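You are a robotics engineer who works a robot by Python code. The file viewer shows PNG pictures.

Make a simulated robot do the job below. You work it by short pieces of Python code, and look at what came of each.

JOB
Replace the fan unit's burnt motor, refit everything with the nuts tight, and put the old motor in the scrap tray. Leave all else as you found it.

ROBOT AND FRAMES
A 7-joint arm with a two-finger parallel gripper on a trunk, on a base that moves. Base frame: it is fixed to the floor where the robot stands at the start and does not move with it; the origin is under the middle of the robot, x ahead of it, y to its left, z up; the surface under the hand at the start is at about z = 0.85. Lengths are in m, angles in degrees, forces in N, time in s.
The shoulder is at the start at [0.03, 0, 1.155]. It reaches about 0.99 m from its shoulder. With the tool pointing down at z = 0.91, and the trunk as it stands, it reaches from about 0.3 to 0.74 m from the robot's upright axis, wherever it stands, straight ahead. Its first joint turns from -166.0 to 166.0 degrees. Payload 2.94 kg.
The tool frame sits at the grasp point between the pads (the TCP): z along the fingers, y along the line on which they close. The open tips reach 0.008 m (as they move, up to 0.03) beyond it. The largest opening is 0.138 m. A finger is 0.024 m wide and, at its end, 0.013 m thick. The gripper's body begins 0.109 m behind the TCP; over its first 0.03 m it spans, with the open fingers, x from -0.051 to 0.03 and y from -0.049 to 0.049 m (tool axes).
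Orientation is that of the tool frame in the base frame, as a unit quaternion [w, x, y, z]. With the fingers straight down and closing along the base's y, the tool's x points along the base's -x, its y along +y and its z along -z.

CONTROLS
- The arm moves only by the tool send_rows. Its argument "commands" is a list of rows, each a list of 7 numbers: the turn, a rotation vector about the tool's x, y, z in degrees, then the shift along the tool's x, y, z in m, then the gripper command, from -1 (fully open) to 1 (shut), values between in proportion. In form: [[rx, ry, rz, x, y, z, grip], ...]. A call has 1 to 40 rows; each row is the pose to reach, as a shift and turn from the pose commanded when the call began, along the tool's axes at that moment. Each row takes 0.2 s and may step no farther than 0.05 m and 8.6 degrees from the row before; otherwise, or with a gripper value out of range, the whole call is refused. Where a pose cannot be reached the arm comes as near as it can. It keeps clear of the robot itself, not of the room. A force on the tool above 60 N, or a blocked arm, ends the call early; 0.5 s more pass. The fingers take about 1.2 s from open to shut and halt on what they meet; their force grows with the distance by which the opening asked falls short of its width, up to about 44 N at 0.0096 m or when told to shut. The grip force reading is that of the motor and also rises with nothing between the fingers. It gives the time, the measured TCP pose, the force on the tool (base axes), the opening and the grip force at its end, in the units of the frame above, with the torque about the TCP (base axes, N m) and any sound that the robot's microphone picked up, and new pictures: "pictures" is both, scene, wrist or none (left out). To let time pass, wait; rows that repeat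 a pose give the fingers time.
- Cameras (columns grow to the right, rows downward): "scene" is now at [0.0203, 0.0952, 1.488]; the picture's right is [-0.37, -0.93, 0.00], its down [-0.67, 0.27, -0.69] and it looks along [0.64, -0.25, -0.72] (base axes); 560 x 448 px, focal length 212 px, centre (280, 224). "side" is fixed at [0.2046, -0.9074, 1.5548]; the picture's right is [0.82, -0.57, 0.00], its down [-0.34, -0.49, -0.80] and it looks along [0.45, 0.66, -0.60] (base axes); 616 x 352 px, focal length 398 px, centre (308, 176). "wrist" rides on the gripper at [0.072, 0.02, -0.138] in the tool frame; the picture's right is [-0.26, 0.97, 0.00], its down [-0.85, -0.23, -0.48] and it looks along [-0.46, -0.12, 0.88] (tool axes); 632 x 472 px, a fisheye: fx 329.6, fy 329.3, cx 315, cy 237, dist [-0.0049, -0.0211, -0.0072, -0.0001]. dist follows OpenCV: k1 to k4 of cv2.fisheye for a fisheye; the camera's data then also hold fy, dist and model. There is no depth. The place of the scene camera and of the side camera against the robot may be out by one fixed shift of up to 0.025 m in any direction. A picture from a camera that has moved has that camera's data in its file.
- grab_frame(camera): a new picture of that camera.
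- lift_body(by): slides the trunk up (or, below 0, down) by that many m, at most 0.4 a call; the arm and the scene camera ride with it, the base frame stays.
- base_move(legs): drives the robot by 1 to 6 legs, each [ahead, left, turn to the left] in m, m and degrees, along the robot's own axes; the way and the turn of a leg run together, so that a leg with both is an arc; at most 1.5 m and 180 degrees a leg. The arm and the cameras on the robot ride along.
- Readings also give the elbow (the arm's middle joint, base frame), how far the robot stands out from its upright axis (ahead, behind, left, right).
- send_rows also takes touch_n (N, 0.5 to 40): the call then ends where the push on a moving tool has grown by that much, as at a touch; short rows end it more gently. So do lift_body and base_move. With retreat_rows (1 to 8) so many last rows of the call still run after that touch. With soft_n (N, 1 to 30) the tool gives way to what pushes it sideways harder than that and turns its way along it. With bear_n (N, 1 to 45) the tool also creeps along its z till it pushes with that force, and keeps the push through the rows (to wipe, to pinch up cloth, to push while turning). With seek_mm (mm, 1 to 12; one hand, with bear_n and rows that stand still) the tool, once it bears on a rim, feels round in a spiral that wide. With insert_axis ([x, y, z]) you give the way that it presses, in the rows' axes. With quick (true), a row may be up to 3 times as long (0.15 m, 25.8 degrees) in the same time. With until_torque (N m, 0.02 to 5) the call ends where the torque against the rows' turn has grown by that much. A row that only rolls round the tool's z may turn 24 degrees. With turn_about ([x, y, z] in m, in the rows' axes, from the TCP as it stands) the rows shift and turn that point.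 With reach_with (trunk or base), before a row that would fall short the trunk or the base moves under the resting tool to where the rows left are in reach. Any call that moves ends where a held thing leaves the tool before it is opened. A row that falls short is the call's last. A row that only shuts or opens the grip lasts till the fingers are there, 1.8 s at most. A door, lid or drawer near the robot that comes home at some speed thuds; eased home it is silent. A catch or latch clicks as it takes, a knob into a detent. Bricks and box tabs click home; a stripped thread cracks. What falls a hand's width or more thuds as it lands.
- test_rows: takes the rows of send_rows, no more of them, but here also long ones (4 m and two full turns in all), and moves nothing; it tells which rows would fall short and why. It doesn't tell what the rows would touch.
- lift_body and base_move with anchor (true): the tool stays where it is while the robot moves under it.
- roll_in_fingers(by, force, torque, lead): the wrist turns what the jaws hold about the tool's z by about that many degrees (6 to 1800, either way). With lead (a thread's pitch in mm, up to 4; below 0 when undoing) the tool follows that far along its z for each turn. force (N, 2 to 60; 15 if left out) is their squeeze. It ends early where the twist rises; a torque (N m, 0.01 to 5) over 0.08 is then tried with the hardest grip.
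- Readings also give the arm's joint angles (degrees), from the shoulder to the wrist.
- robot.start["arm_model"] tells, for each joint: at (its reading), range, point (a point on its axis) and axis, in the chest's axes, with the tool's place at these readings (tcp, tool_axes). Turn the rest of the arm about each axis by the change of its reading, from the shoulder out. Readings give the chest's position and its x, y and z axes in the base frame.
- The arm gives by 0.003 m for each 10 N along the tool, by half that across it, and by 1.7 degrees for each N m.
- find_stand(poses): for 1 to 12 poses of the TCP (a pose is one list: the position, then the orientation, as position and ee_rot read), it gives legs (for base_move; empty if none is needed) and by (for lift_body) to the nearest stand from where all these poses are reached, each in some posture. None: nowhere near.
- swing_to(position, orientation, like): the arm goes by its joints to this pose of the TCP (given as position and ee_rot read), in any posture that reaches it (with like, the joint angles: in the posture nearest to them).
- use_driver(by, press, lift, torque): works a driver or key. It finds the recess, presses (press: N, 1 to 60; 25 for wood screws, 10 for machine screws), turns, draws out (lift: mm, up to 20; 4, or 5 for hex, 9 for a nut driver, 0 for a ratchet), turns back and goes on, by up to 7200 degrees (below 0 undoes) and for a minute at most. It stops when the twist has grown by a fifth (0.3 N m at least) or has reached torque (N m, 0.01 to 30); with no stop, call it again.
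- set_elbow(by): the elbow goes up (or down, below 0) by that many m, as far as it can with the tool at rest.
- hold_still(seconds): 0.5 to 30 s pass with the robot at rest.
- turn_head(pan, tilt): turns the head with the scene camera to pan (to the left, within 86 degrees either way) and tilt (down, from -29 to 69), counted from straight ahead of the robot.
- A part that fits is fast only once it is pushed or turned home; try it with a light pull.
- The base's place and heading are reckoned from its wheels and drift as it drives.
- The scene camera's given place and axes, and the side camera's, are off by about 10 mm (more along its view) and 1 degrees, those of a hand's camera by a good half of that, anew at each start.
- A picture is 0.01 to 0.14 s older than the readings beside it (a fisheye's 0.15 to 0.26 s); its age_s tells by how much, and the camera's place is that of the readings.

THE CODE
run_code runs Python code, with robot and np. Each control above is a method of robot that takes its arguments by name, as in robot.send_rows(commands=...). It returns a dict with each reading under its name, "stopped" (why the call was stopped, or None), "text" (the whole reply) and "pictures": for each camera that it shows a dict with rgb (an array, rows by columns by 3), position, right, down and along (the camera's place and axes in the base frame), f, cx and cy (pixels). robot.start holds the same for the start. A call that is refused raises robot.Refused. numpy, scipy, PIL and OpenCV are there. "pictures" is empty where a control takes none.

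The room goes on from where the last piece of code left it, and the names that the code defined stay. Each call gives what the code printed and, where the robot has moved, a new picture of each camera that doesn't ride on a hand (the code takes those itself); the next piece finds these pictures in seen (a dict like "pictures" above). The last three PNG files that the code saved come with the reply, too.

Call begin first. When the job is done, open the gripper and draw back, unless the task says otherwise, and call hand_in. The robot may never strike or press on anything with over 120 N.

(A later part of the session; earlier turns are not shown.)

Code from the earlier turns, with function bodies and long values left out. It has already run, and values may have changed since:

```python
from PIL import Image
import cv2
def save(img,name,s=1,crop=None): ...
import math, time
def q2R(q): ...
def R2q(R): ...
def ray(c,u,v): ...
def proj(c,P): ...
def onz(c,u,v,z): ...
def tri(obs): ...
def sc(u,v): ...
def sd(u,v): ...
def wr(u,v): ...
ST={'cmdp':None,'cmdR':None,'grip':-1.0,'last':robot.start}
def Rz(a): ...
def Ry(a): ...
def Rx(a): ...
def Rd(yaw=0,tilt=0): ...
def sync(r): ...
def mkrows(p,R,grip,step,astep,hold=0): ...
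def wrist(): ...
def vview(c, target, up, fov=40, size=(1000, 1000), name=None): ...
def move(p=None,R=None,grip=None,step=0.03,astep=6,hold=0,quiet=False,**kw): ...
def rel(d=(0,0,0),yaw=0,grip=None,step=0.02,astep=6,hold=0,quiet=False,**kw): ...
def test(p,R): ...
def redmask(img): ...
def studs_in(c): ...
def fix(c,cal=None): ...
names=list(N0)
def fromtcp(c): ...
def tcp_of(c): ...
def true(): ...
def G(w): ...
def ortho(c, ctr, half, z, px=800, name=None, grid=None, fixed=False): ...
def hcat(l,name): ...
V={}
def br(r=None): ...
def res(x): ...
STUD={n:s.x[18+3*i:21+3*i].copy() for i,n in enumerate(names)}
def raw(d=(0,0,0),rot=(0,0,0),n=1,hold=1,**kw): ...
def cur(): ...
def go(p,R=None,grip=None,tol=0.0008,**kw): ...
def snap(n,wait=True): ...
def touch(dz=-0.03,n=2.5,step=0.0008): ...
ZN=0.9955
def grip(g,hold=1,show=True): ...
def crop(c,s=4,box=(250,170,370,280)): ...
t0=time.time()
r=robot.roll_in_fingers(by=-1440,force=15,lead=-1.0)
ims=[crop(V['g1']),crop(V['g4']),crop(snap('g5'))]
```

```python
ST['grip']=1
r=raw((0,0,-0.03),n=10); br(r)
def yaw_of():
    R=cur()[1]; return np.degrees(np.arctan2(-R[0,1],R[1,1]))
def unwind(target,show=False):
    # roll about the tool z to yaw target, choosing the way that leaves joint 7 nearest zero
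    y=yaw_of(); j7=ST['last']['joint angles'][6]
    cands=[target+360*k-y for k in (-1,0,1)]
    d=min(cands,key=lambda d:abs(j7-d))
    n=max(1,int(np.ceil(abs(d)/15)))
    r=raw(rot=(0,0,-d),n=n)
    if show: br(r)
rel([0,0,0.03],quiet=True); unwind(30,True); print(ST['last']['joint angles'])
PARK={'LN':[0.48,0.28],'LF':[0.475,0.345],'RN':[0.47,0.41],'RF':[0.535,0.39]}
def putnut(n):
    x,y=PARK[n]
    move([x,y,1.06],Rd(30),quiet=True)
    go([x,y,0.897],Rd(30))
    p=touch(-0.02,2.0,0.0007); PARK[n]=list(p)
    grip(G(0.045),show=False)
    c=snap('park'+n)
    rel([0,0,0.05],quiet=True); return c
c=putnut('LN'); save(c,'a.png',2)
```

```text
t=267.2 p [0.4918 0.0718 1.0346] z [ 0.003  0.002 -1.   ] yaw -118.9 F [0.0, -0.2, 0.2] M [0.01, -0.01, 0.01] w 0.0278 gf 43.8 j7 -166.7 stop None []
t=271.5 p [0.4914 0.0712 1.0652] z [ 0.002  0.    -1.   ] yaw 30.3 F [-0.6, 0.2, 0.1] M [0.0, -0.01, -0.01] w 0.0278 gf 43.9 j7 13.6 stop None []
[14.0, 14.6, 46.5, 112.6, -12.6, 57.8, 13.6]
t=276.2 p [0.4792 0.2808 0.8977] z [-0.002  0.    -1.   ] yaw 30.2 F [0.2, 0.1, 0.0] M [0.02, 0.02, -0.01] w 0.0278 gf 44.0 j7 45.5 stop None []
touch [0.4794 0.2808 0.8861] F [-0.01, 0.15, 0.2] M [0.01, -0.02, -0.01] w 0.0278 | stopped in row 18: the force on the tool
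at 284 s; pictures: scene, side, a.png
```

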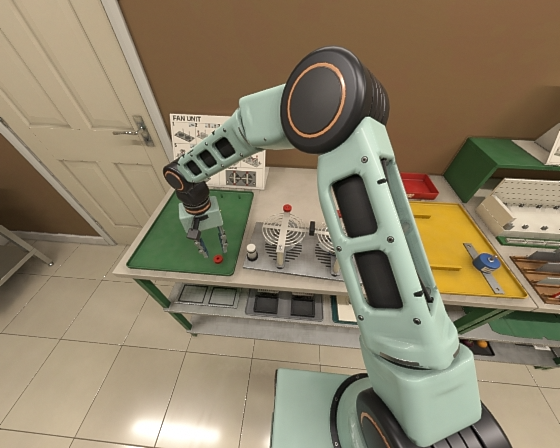

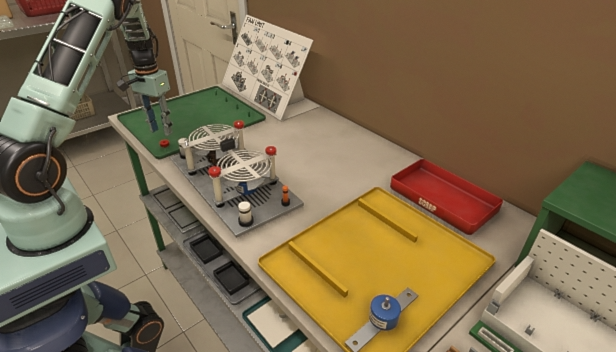

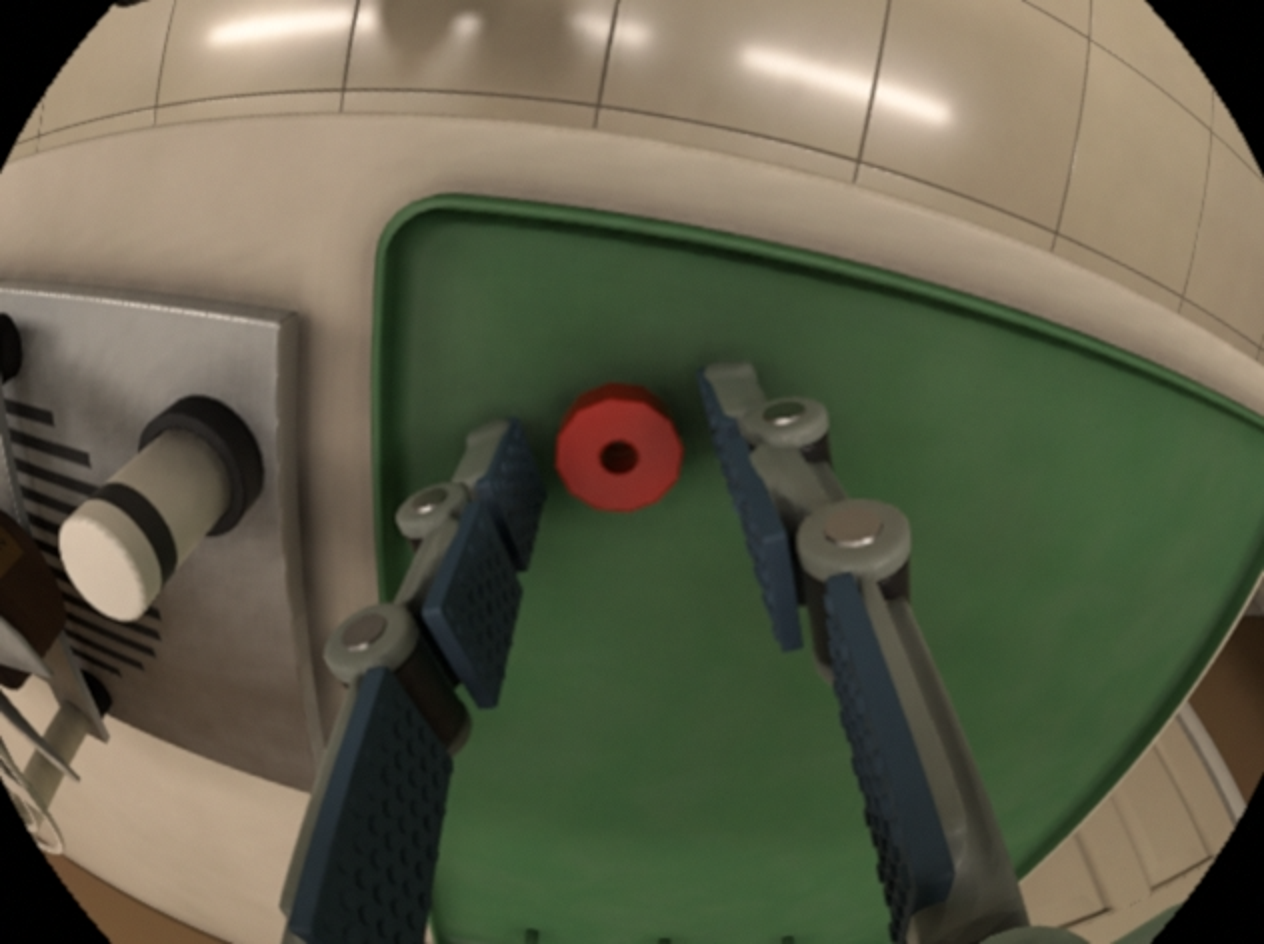

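```python
ZS=0.9775
def near_stud(c,P,z=ZS):
    s=studs_in(c); uv=proj(fix(c),P)
    a=min(s,key=lambda a:np.hypot(a[0]-uv[0],a[1]-uv[1]))
    assert np.hypot(a[0]-uv[0],a[1]-uv[1])<12
    return onz(fix(c),a[0],a[1],z)
HAND={'LN':np.array([0.4912,0.0718])}
def undo(n):
    P=STUD[n]
    p,R=cur()
    if p[2]<1.05: move([p[0],p[1],1.06],quiet=True)
    move([P[0],P[1],1.06],Rd(-40),grip=G(0.045),quiet=True)
    go([P[0],P[1],1.015],Rd(-40))
    Q=near_stud(snap('h'+n),P); print('seen',Q,'old',P)
    xy=0.6*Q[:2]+0.4*P[:2]
    go([xy[0],xy[1],ZN],Rd(-40),step=0.005)
    grip(G(0.031),show=False); grip(1)
    L=[]
    for i in range(8):
        r=raw(rot=(0,0,-8),hold=2); L.append(list(cur()[0])+list(r.get('mean force',r['ft_force']))+[r['moment'][2]])
        if abs(r['moment'][2])>0.6: print('too stiff'); return
    L=np.array(L); print('torque',L[:,6],'pos',L[:,:3].mean(0),'F',L[:,3:6].mean(0))
    HAND[n]=L[:,:2].mean(0)+L[:,3:5].mean(0)*0.00005
    grip(G(0.04),show=False)
    go([HAND[n][0],HAND[n][1],ZN],Rd(20))
    r=robot.roll_in_fingers(by=-1800,force=15,lead=-1.0); ST['last']=r
    print(r['text'].split('fingers rolled')[1]); br()
    c=snap('off'+n); save(c,'a.png',2)
    return r
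r=undo('LF')
```

```text
t=289.9 p [0.6556 0.0796 1.0148] z [-0.002  0.001 -1.   ] yaw -39.8 F [0.2, 0.4, 0.1] M [0.01, 0.01, -0.03] w 0.0447 gf 0.1 j7 74.5 stop None []
seen [0.6554 0.0772 0.9775] old [0.6542 0.0787 0.9773]
t=292.5 p [0.6548 0.0777 0.9955] z [-0.003  0.    -1.   ] yaw -39.8 F [0.6, -0.2, 0.0] M [0.02, 0.01, -0.01] w 0.0446 gf 0.4 j7 74.8 stop None []
t=294.9 p [0.6549 0.0777 0.9955] z [-0.002  0.    -1.   ] yaw -39.8 F [0.53, 0.58, -0.17] M [0.04, -0.01, -0.01] w 0.0302 gf 44.1 j7 74.8 stop None []
torque [-0.03 -0.05 -0.09 -0.05 -0.12 -0.07 -0.04 -0.08] pos [0.6546 0.0772 0.9952] F [-0.7288 -2.3125 -2.09  ]
t=303.8 p [0.6544 0.077  0.996 ] z [-0.002  0.001 -1.   ] yaw 20.1 F [-0.2, -0.3, 0.1] M [-0.03, 0.01, 0.01] w 0.0396 gf 0.6 j7 21.3 stop None []
: -1090.0
strokes: 7
t=373.9 p [0.6565 0.0791 0.999 ] z [ 0.013 -0.003 -1.   ] yaw -150.4 F [0.03, -0.01, 0.13] M [0.02, 0.01, -0.04] w 0.0443 gf 0.2 j7 -160.9 stop None []
at 374 s; pictures: scene, side, a.png
```

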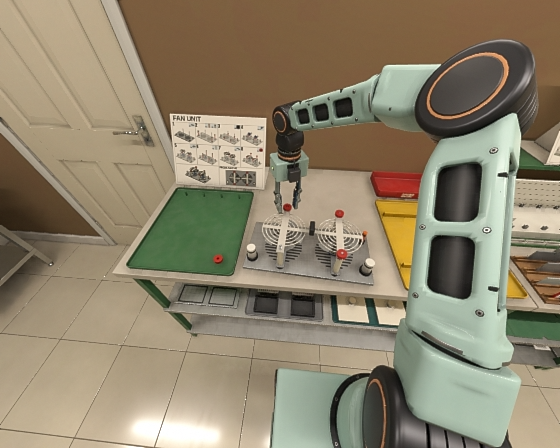

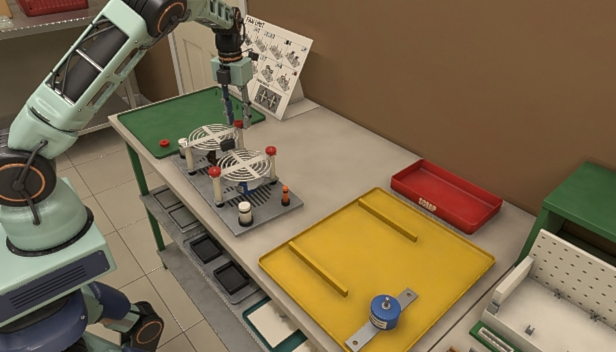

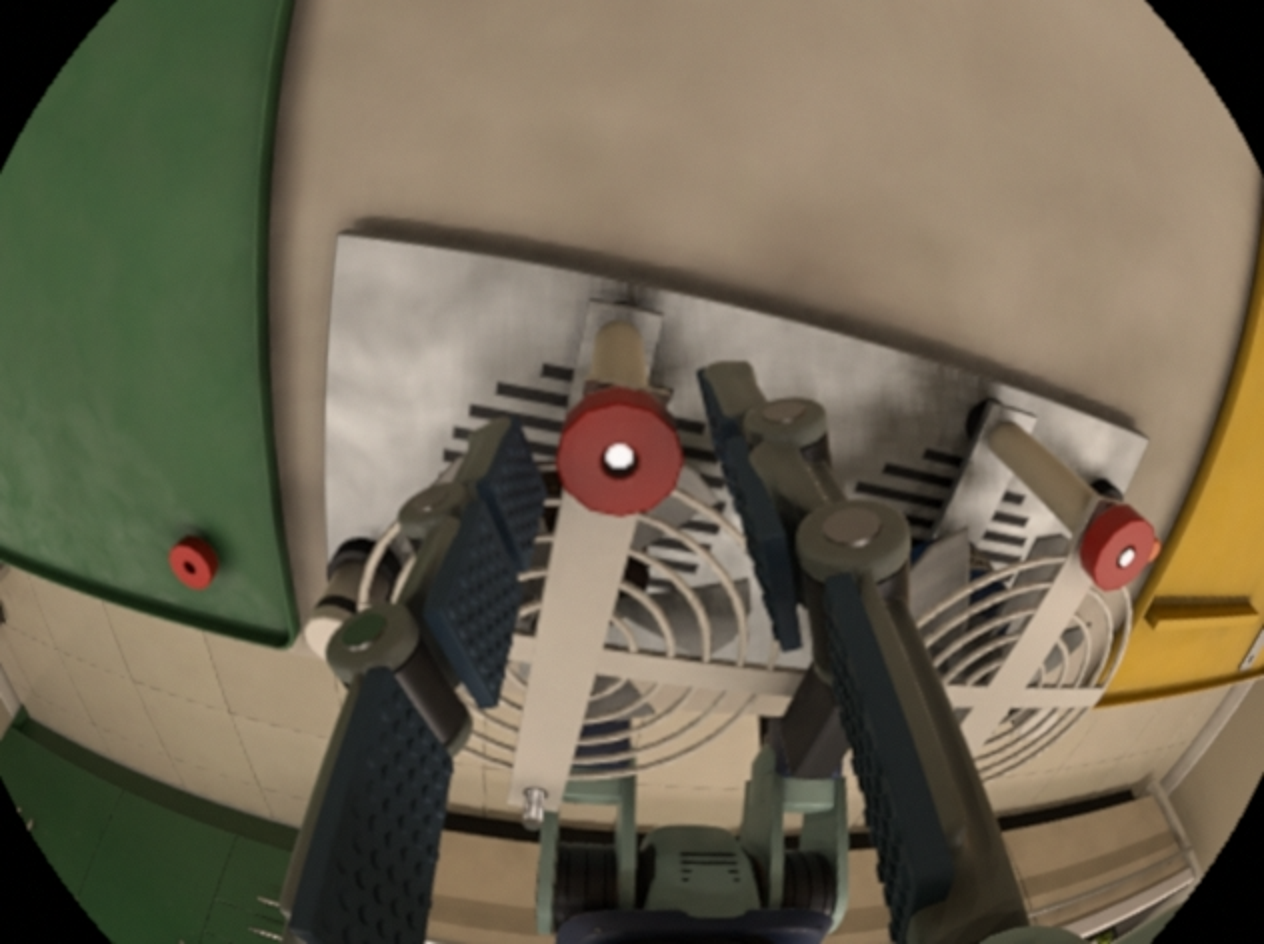

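```python
def again(n,by=-900):
    z=cur()[0][2]
    unwind(20); go([HAND[n][0],HAND[n][1],z],Rd(20))
    r=robot.roll_in_fingers(by=by,force=15,lead=-1.0); ST['last']=r
    print(r['text'].split('fingers rolled')[1]); br()
    return r
r=again('LF')
if r['stopped'] and 'come off' in r['stopped']:
    ST['grip']=1
    c=snap('offLF'); 
    r=raw((0,0,-0.03),n=10); br(r)
    rel([0,0,0.03],quiet=True); unwind(30,True)
    c2=putnut('LF'); hcat([crop(c),crop(c2)],'a.png')
```

```text
t=379.7 p [0.6549 0.0781 0.9986] z [-0.004  0.001 -1.   ] yaw 19.7 F [0.5, 0.7, -0.2] M [-0.01, 0.01, 0.02] w 0.0404 gf 0.1 j7 7.4 stop None []
: -370.0
strokes: 3
stopped: it has come off its thread and is still held
t=399.8 p [0.6538 0.0776 1.0053] z [ 0.005 -0.004 -1.   ] yaw -149.8 F [0.9, -0.5, -0.8] M [-0.02, 0.01, 0.0] w 0.0297 gf 44.5 j7 -163.2 stop it has come off its thread and is still held []
t=402.6 p [0.656  0.0781 1.0342] z [ 0.005 -0.003 -1.   ] yaw -149.9 F [-0.2, -0.1, 0.3] M [0.0, -0.01, 0.01] w 0.0297 gf 43.4 j7 -164.4 stop None []
t=406.6 p [0.6546 0.0783 1.0656] z [ 0.004 -0.004 -1.   ] yaw 30.0 F [-0.1, 0.5, 0.4] M [0.0, -0.02, 0.02] w 0.0297 gf 43.8 j7 -1.7 stop None []
t=412.3 p [0.4757 0.3455 0.8969] z [ 0.002 -0.    -1.   ] yaw 30.1 F [0.0, -0.7, 0.4] M [0.01, 0.01, -0.03] w 0.0297 gf 43.5 j7 33.3 stop None []
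touch [0.4745 0.3467 0.8868] F [0.32, -0.11, 0.24] M [0.0, 0.02, 0.03] w 0.0297 | stopped in row 18: the force on the tool
at 420 s; pictures: scene, side, a.png
```

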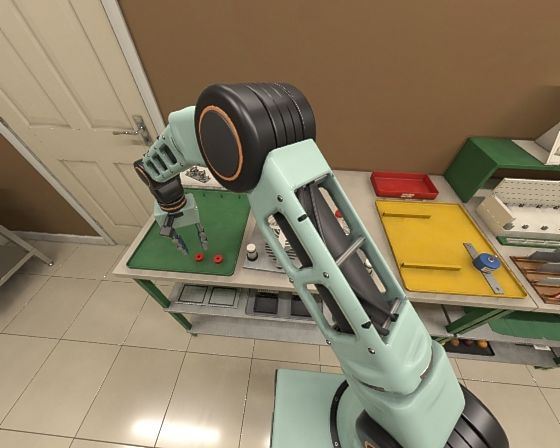

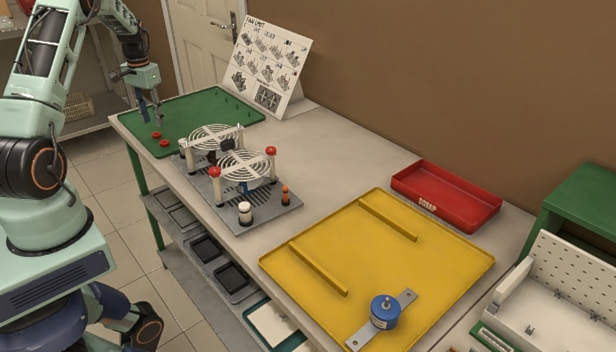

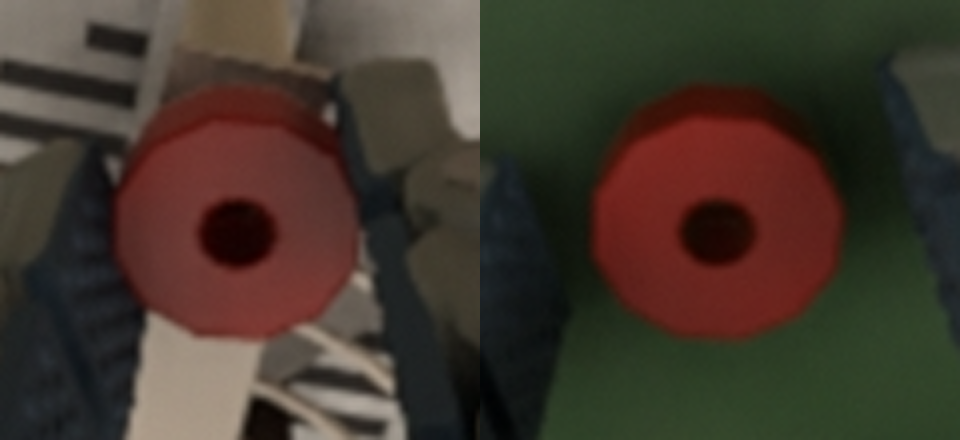

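```python
def full_undo(n):
    r=undo(n)
    for i in range(2):
        if r['stopped']: break
        r=again(n)
    if r['stopped'] and 'come off' in r['stopped']:
        ST['grip']=1
        c=snap('off'+n)
        r=raw((0,0,-0.03),n=10); br(r)
        rel([0,0,0.03],quiet=True); unwind(30,True)
        c2=putnut(n); hcat([crop(c),crop(c2)],'a.png')
full_undo('RF')
```

```text
t=427.3 p [ 0.6622 -0.0973  1.0151] z [ 0.006  0.005 -1.   ] yaw -40.2 F [-0.2, 0.1, 0.4] M [-0.05, 0.02, 0.0] w 0.0452 gf 0.0 j7 41.7 stop None []
seen [ 0.6621 -0.0987  0.9775] old [ 0.6615 -0.0975  0.9777]
t=429.9 p [ 0.6622 -0.0981  0.9952] z [-0.001  0.002 -1.   ] yaw -40.2 F [0.3, 0.4, 0.2] M [-0.01, 0.0, 0.01] w 0.0452 gf 0.3 j7 41.4 stop None []
t=432.3 p [ 0.6617 -0.0986  0.9953] z [-0.003  0.001 -1.   ] yaw -40.2 F [-2.43, -0.67, -0.08] M [-0.05, 0.05, -0.02] w 0.03 gf 43.6 j7 41.4 stop None []
torque [-0.09 -0.1  -0.11 -0.05 -0.08 -0.03 -0.06 -0.06] pos [ 0.6617 -0.0991  0.9951] F [-1.9388  0.0088  0.88  ]
t=440.6 p [ 0.6631 -0.0984  0.9937] z [-0.005  0.004 -1.   ] yaw 19.9 F [0.3, 0.3, -0.4] M [-0.01, -0.03, 0.04] w 0.0394 gf 0.0 j7 -12.4 stop None []
: -1080.0
strokes: 7
t=510.5 p [ 0.6615 -0.0983  0.9974] z [ 0.   -0.02 -1.  ] yaw -159.4 F [-0.08, 0.02, -0.19] M [0.02, 0.02, -0.04] w 0.0443 gf 0.1 j7 -169.8 stop None []
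t=515.8 p [ 0.6611 -0.0987  0.9969] z [ 0.004 -0.002 -1.   ] yaw 20.1 F [0.7, -0.3, -0.4] M [0.01, -0.02, 0.02] w 0.0397 gf 0.0 j7 -10.9 stop None []
: -360.0
strokes: 3
stopped: it has come off its thread and is still held
t=536.2 p [ 0.6615 -0.0985  1.0039] z [ 0.001  0.001 -1.   ] yaw -159.8 F [-0.6, 0.0, 0.4] M [0.0, -0.01, -0.02] w 0.0304 gf 44.0 j7 -169.8 stop it has come off its thread and is still held []
t=539.2 p [ 0.6615 -0.099   1.0342] z [-0.001  0.002 -1.   ] yaw -159.8 F [1.1, 0.4, 0.4] M [0.01, -0.02, 0.0] w 0.0304 gf 43.7 j7 -169.1 stop None []
t=542.8 p [ 0.6603 -0.0994  1.063 ] z [ 0.003 -0.002 -1.   ] yaw 30.0 F [0.1, 0.9, 0.3] M [0.0, 0.01, 0.02] w 0.0304 gf 43.9 j7 -17.5 stop None []
t=549.8 p [0.5351 0.3896 0.8968] z [-0.002 -0.004 -1.   ] yaw 30.0 F [-0.8, 0.3, 0.0] M [-0.05, 0.03, -0.03] w 0.0304 gf 44.5 j7 32.7 stop None []
touch [0.5349 0.3881 0.884 ] F [0.13, 0.11, 0.16] M [0.03, 0.01, -0.01] w 0.0304 | stopped in row 19: the force on the tool
at 558 s; pictures: scene, side, a.png
```

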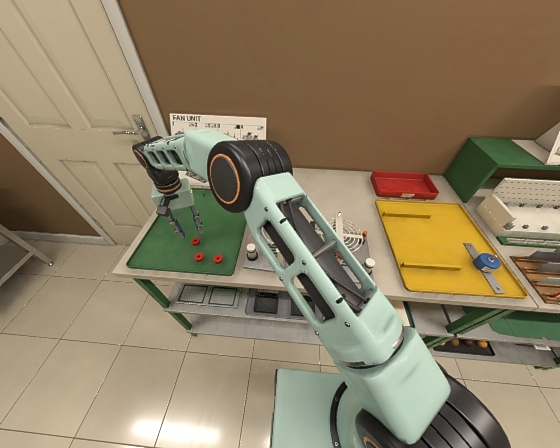

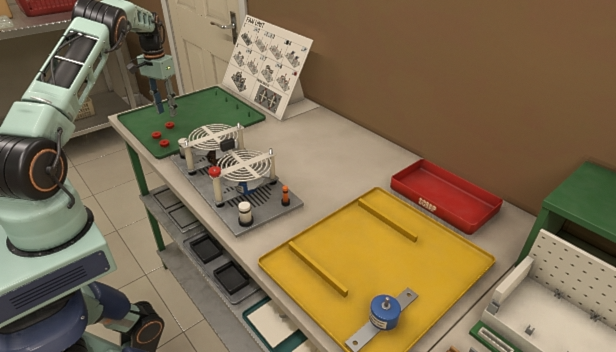

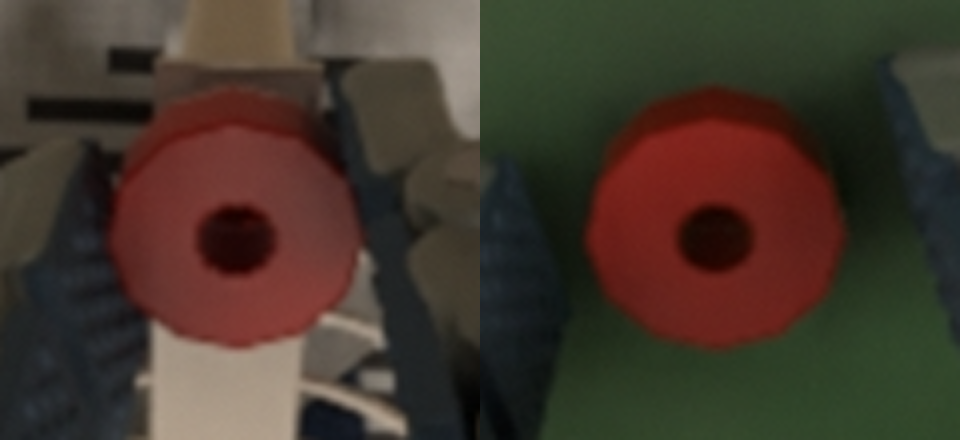

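```python
full_undo('RN'); print(HAND,PARK)
```

```text
t=564.5 p [ 0.4973 -0.1046  1.0157] z [-0.001  0.003 -1.   ] yaw -39.8 F [0.4, -0.5, -1.0] M [0.02, -0.01, -0.02] w 0.0454 gf 0.1 j7 46.1 stop None []
seen [ 0.4983 -0.1044  0.9775] old [ 0.4975 -0.1044  0.9778]
t=566.5 p [ 0.4979 -0.1047  0.9958] z [-0.001  0.002 -1.   ] yaw -39.8 F [-0.4, -0.6, -0.8] M [0.05, -0.01, 0.0] w 0.0455 gf 0.2 j7 46.0 stop None []
t=568.9 p [ 0.4966 -0.1032  0.9949] z [-0.001 -0.002 -1.   ] yaw -40.1 F [-0.16, -0.34, -0.06] M [0.02, 0.02, -0.02] w 0.0298 gf 44.1 j7 47.1 stop None []
torque [-0.08 -0.03 -0.09 -0.03 -0.06 -0.05 -0.06 -0.05] pos [ 0.4965 -0.1043  0.9952] F [ 2.1688  0.3962 -0.13  ]
t=577.7 p [ 0.4968 -0.1049  0.9954] z [-0.003  0.003 -1.   ] yaw 20.0 F [-0.7, -0.2, -0.6] M [0.0, 0.0, -0.05] w 0.0397 gf 0.3 j7 -12.1 stop None []
: -1050.0
strokes: 7
t=648.0 p [ 0.4977 -0.1042  0.9994] z [-0.006 -0.004 -1.   ] yaw 169.9 F [0.06, -0.08, -0.02] M [-0.05, 0.0, 0.06] w 0.045 gf 0.1 j7 -157.4 stop None []
t=651.6 p [ 0.4963 -0.1049  0.9994] z [ 0.001 -0.004 -1.   ] yaw 20.0 F [-1.0, 0.3, 0.3] M [0.03, -0.03, 0.02] w 0.0397 gf 0.0 j7 -12.1 stop None []
: -380.0
strokes: 3
stopped: it has come off its thread and is still held
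t=673.5 p [ 0.4974 -0.1029  1.0058] z [-0.    -0.003 -1.   ] yaw -139.6 F [0.3, -0.3, 0.2] M [-0.04, -0.04, -0.02] w 0.0275 gf 43.3 j7 -168.9 stop it has come off its thread and is still held []
t=676.3 p [ 0.4976 -0.1035  1.0358] z [ 0.001 -0.003 -1.   ] yaw -139.6 F [0.8, 0.3, 0.1] M [0.0, 0.01, -0.03] w 0.0275 gf 44.0 j7 -164.0 stop None []
t=680.2 p [ 0.4976 -0.1028  1.0653] z [ 0.005 -0.004 -1.   ] yaw 30.1 F [-0.6, 0.6, -0.3] M [0.0, -0.02, 0.02] w 0.0275 gf 43.2 j7 -15.1 stop None []
t=687.7 p [0.4695 0.4089 0.896 ] z [-0.004  0.001 -1.   ] yaw 29.7 F [-1.0, 0.2, 0.1] M [-0.03, 0.04, 0.0] w 0.0275 gf 43.8 j7 49.9 stop None []
touch [0.4691 0.4099 0.8862] F [-0.24, -0.18, 0.48] M [0.01, 0.01, -0.02] w 0.0275 | stopped in row 20: the force on the tool
{'LN': array([0.4912, 0.0718]), 'LF': array([0.6545, 0.0771]), 'RF': array([ 0.6616, -0.0991]), 'RN': array([ 0.4966, -0.1043])} {'LN': [np.float64(0.4793884367050278), np.float64(0.28081888096857643), np.float64(0.8860545064481317)], 'LF': [np.float64(0.4744928966905195), np.float64(0.34665257529297444), np.float64(0.8867881879488784)], 'RN': [np.float64(0.469145868507994), np.float64(0.40993175532917175), np.float64(0.8861673836097854)], 'RF': [np.float64(0.534850959619931), np.float64(0.38810406348161874), np.float64(0.8840469788992444)]}
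at 696 s; pictures: scene, side, a.png
```

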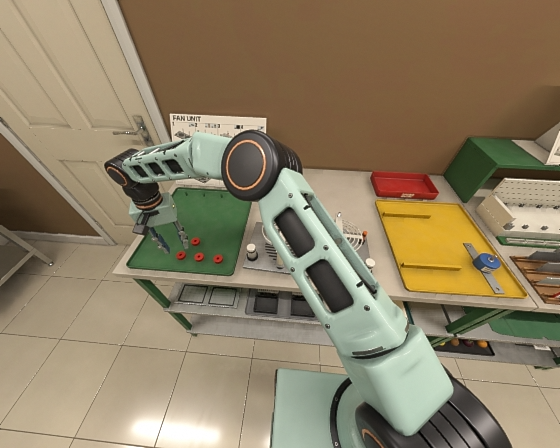

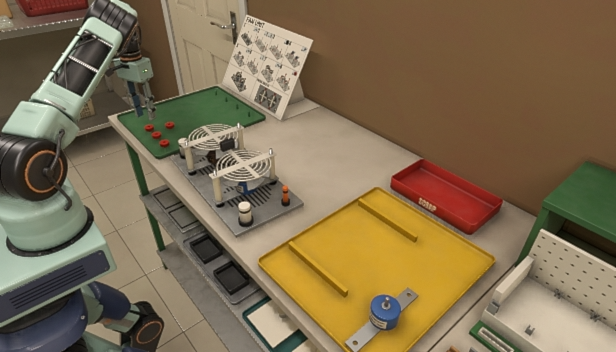

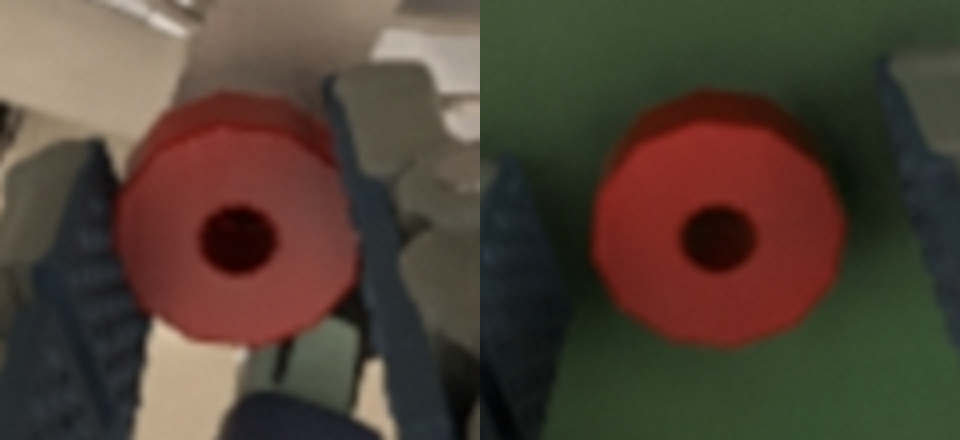

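```python
rel([0,0,0.12],quiet=True)
CT=np.mean([0.6*HAND[n]+0.4*STUD[n][:2] for n in names],0); print(CT)
YAW=2.2
move([CT[0],CT[1],1.08],Rd(YAW),grip=G(0.045),quiet=True)
go([CT[0],CT[1],1.06],Rd(YAW))
c=snap('gd1'); save(c,'a.png',2)
move([CT[0],CT[1],1.06],Rd(YAW+90),quiet=True); c2=snap('gd2')
move([CT[0],CT[1],1.06],Rd(YAW),quiet=True)
Image.fromarray(np.concatenate([np.concatenate([ortho(cc,CT,0.04,z,480,None,0.01) for z in (0.962,0.985,0.995)],1) for cc in (c,c2)],0)).save('b.png')
Image.fromarray(np.concatenate([np.concatenate([ortho(cc,STUD[n],0.02,0.963,360,None,0.01) for n in names],1) for cc in (c,c2)],0)).save('c.png')
```

```text
[ 0.5759 -0.0133]
t=702.3 p [ 0.5769 -0.0132  1.0601] z [-0.002 -0.002 -1.   ] yaw 2.0 F [-0.7, -0.1, 0.2] M [0.0, 0.01, 0.04] w 0.0449 gf 0.1 j7 31.9 stop None []
at 711 s; pictures: scene, side, a.png, b.png, c.png
```

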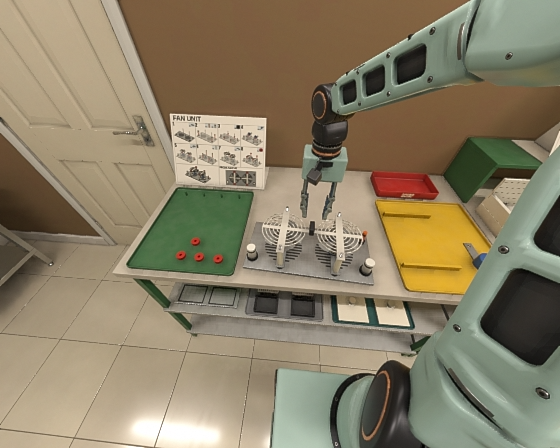

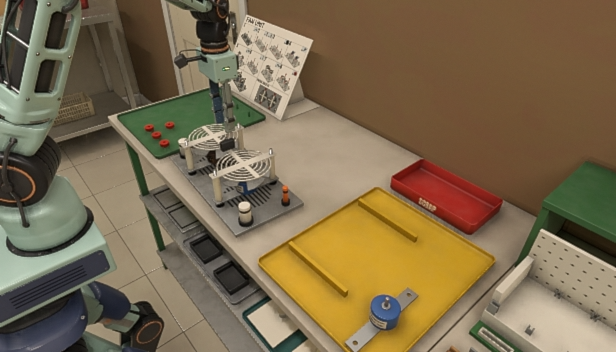

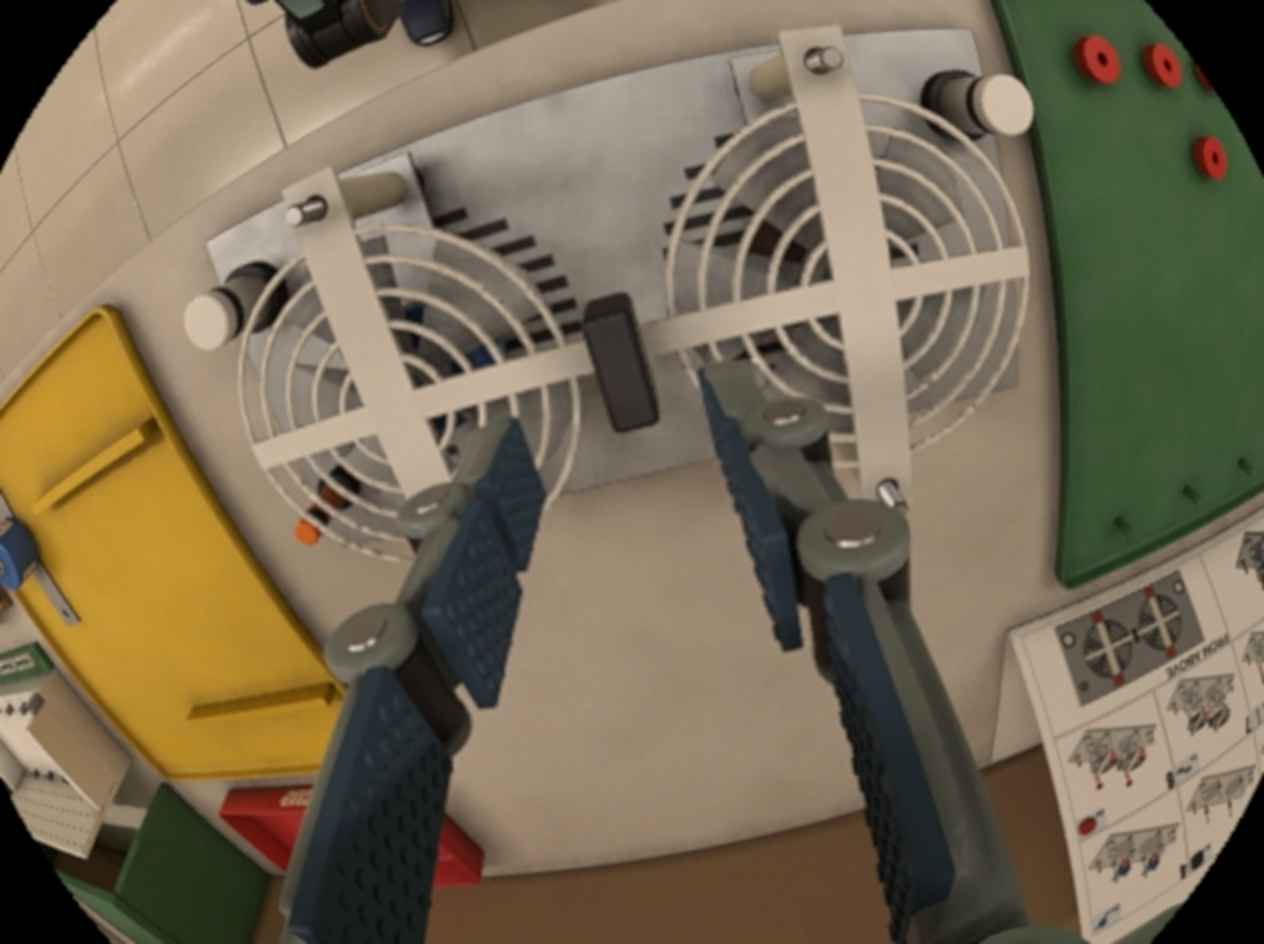

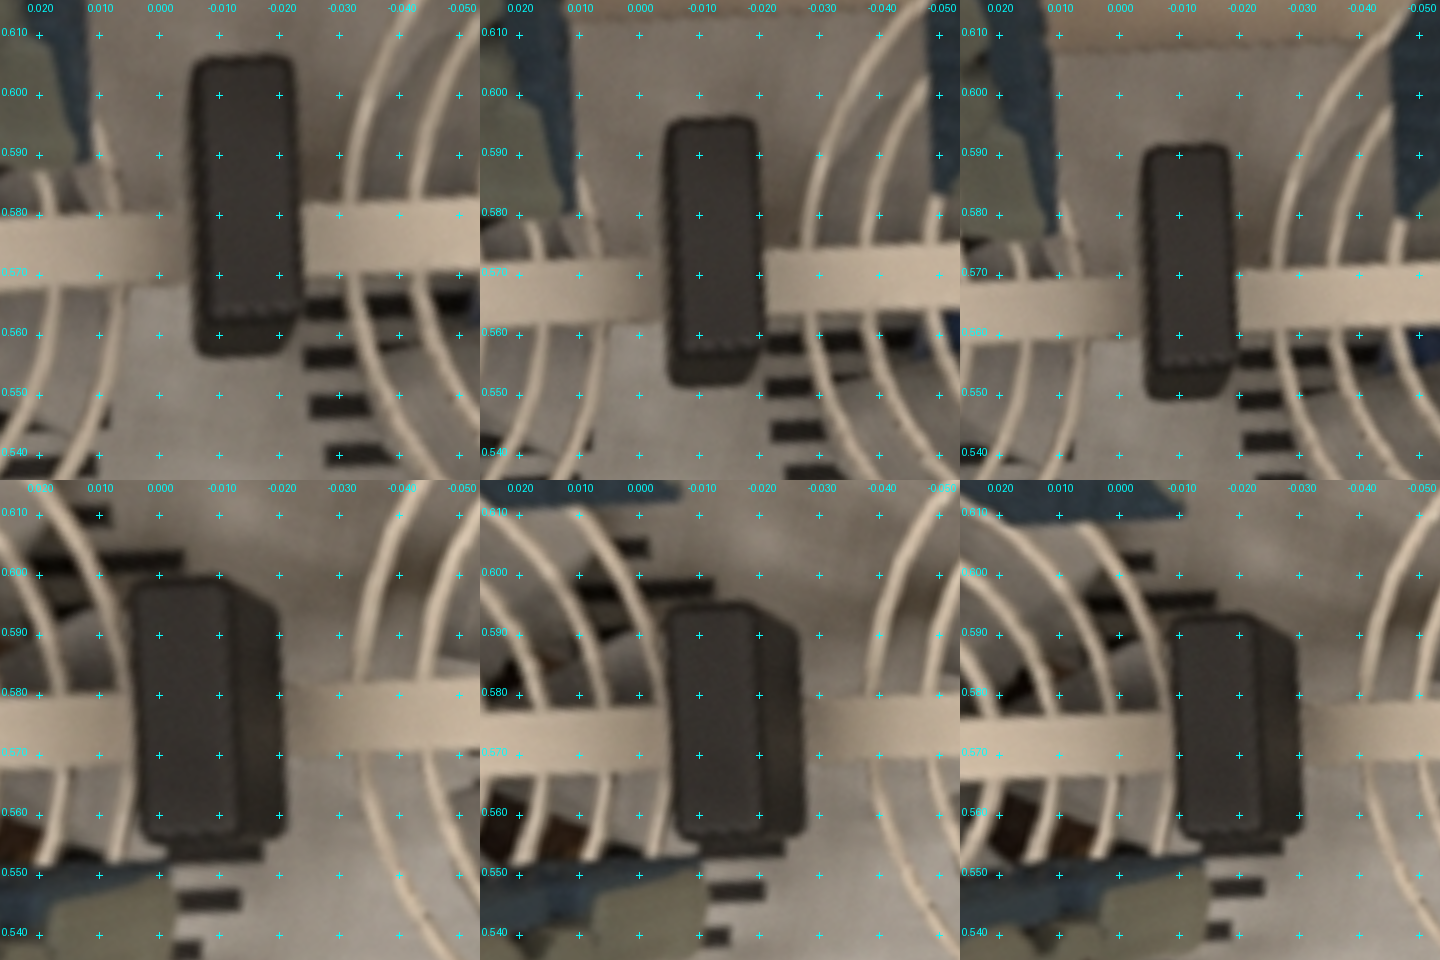

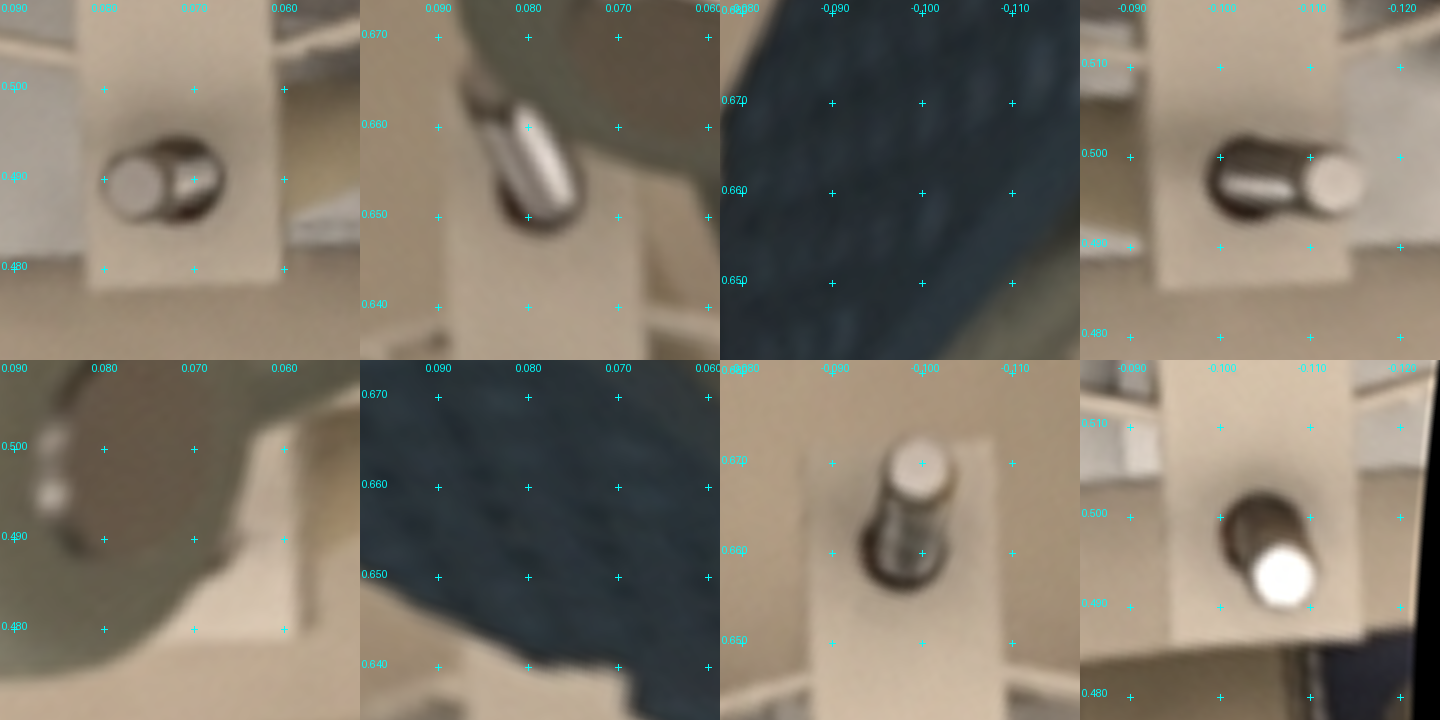

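```python
go([0.5758,-0.013,1.02],Rd(YAW),grip=G(0.032))
go([0.5758,-0.013,0.9965],Rd(YAW),step=0.005)
grip(G(0.018)); grip(1)
cg0=snap('guard_seated'); GP=[cur()]
for i in range(6):
    r=raw((0,0,-0.004),n=2,hold=3); br(r); GP.append(cur())
    if np.linalg.norm(r['mean force'])>12: break
cg1=snap('guard_up'); save(cg0,'a.png',2); save(cg1,'b.png',2)
```

```text
t=712.3 p [ 0.5767 -0.0139  1.0187] z [-0.005 -0.004 -1.   ] yaw 2.2 F [-0.4, -0.8, -0.5] M [0.02, 0.05, 0.0] w 0.0316 gf 0.0 j7 35.0 stop None []
t=715.0 p [ 0.5746 -0.0136  0.9966] z [-0.002  0.002 -1.   ] yaw 2.1 F [-0.1, -0.2, 0.3] M [0.02, -0.01, 0.01] w 0.0316 gf 0.4 j7 36.1 stop None []
t=716.1 p [ 0.5746 -0.0136  0.9966] z [-0.002  0.002 -1.   ] yaw 2.1 F [0.14, 0.35, -0.07] M [0.02, 0.0, -0.01] w 0.0174 gf 0.2 j7 36.1 stop None []
t=717.4 p [ 0.5747 -0.0135  0.9965] z [-0.002  0.003 -1.   ] yaw 2.1 F [-0.32, 0.4, -0.23] M [0.0, -0.01, -0.05] w 0.0158 gf 43.6 j7 36.1 stop None []
t=719.0 p [ 0.5747 -0.0133  0.9995] z [ 0.002  0.001 -1.   ] yaw 2.2 F [2.46, 0.34, -2.65] M [-0.06, -0.05, -0.26] w 0.0158 gf 43.9 j7 36.2 stop None []
t=720.1 p [ 0.5746 -0.0129  1.0029] z [-0.     0.001 -1.   ] yaw 2.3 F [1.35, 0.04, -2.46] M [-0.02, -0.08, -0.11] w 0.0158 gf 43.6 j7 35.6 stop None []
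t=721.2 p [ 0.575  -0.013   1.0068] z [-0.001  0.002 -1.   ] yaw 2.5 F [0.4, 0.28, -2.06] M [0.0, -0.05, 0.02] w 0.0158 gf 44.1 j7 35.0 stop None []
t=722.3 p [ 0.5755 -0.0136  1.0108] z [-0.001  0.003 -1.   ] yaw 2.5 F [0.18, 0.16, -2.02] M [0.01, -0.01, -0.02] w 0.0158 gf 43.9 j7 34.7 stop None []
t=723.4 p [ 0.5749 -0.014   1.0159] z [ 0.002  0.002 -1.   ] yaw 2.3 F [1.78, -0.15, -1.98] M [-0.01, -0.07, -0.15] w 0.0158 gf 43.5 j7 34.6 stop None []
t=724.5 p [ 0.5731 -0.0141  1.02  ] z [-0.001  0.002 -1.   ] yaw 2.6 F [-0.07, 0.12, -2.11] M [-0.01, -0.02, 0.0] w 0.0158 gf 43.6 j7 34.1 stop None []
at 725 s; pictures: scene, side, a.png, b.png
```

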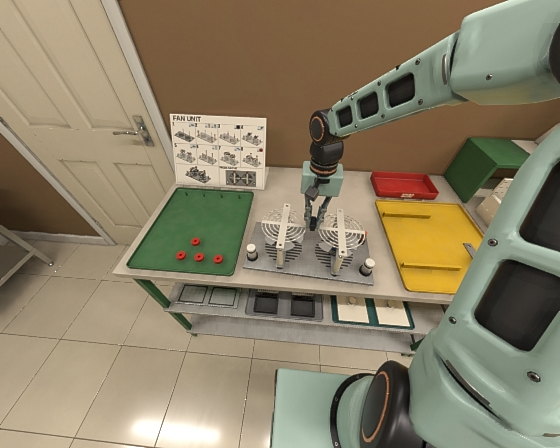

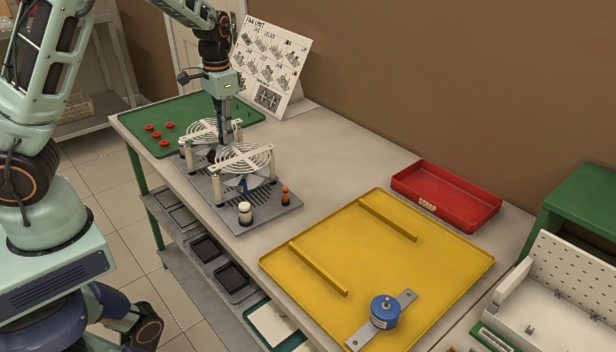

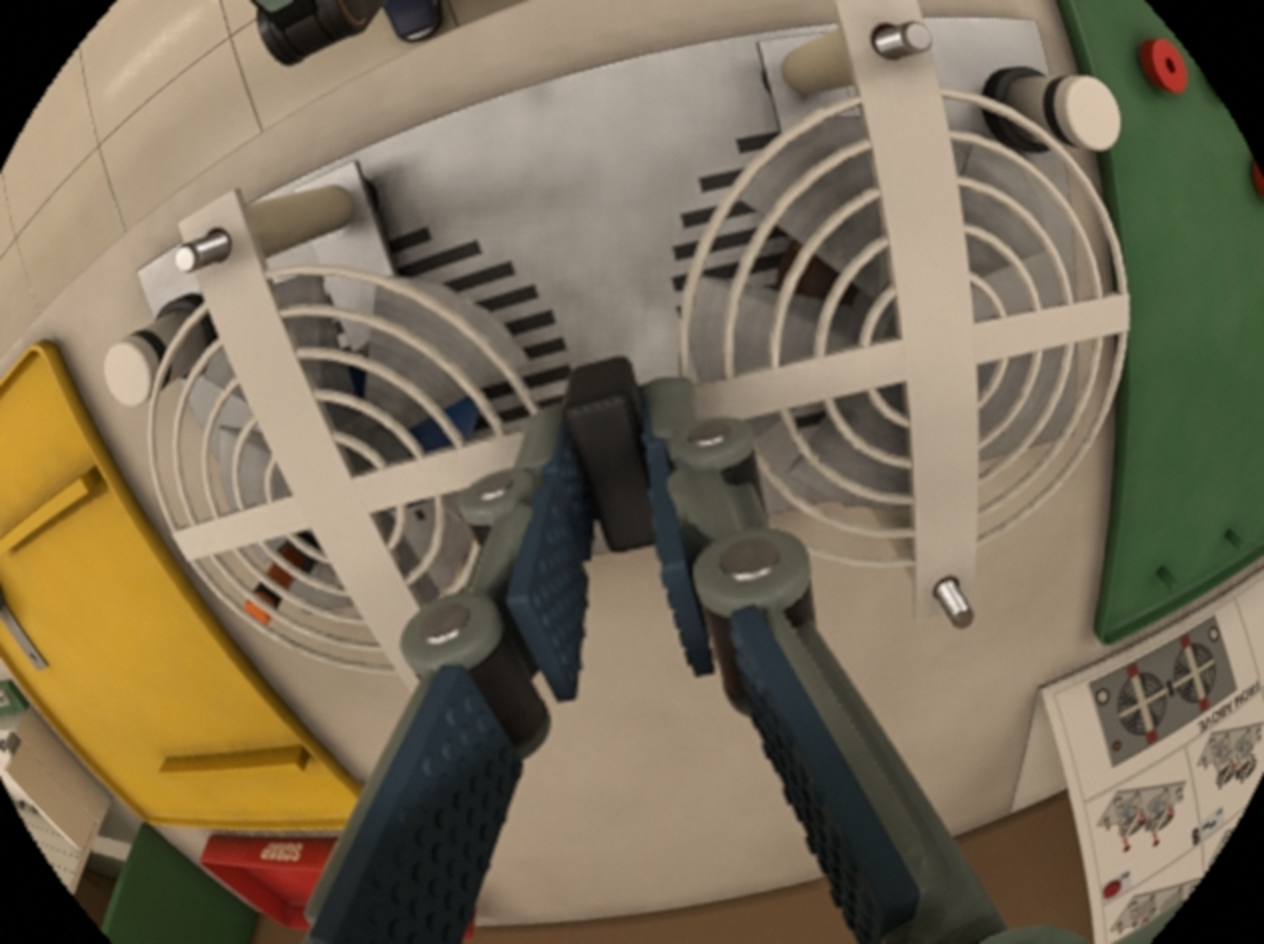

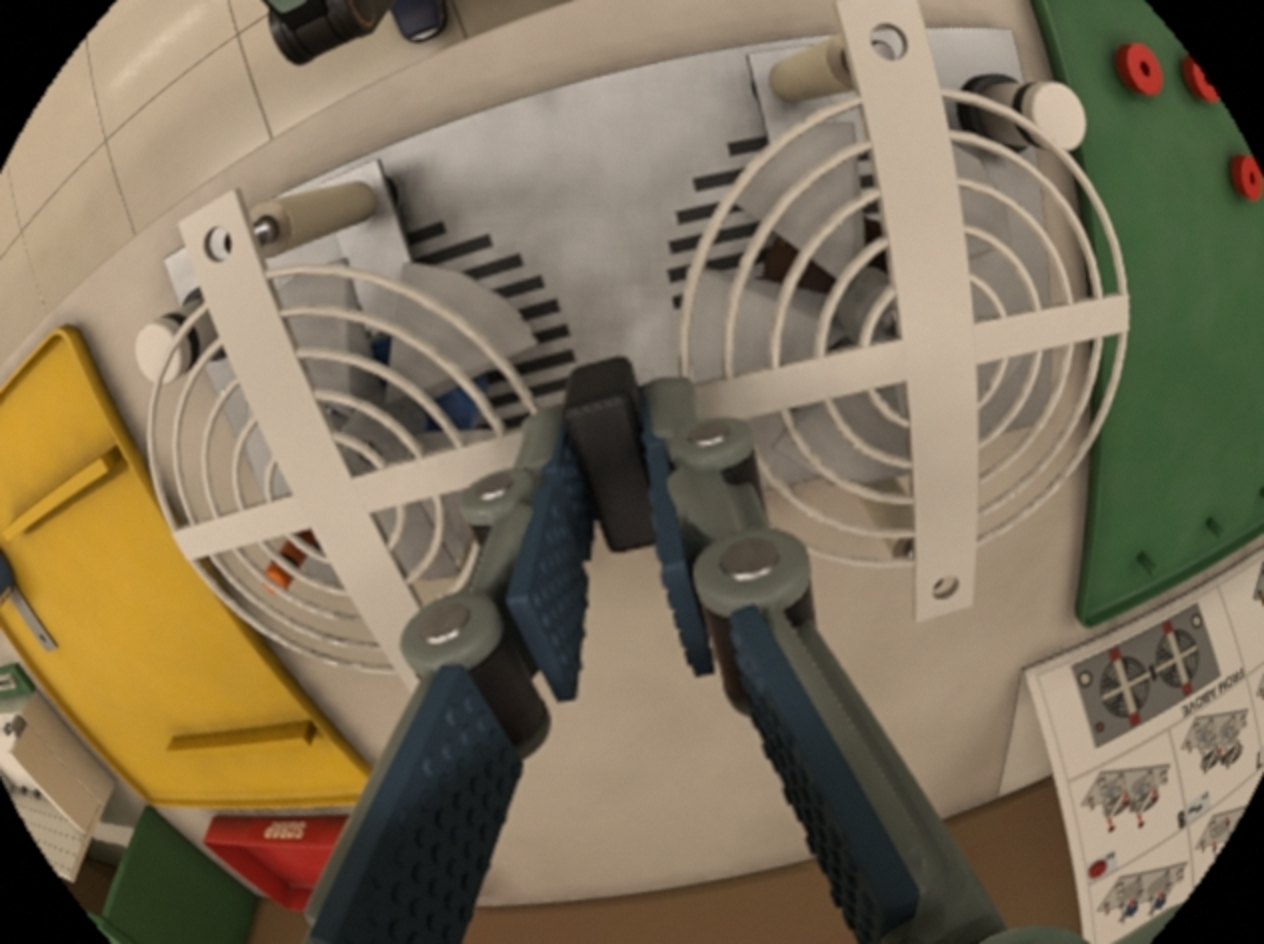

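```python
raw((0,0,-0.035),n=4)
test([0.803,-0.05,1.05],Rd(YAW))
go([0.803,-0.05,1.05],Rd(YAW),step=0.015)
save(snap('x'),'a.png',2)
test([0.803,-0.05,0.885],Rd(YAW))
```

```text
every row is in reach
t=731.1 p [ 0.8034 -0.0502  1.0506] z [-0.004  0.001 -1.   ] yaw 2.1 F [0.4, 0.5, -1.6] M [0.0, -0.03, -0.02] w 0.0158 gf 44.5 j7 17.1 stop None []
every row is in reach
at 732 s; pictures: scene, side, a.png
```

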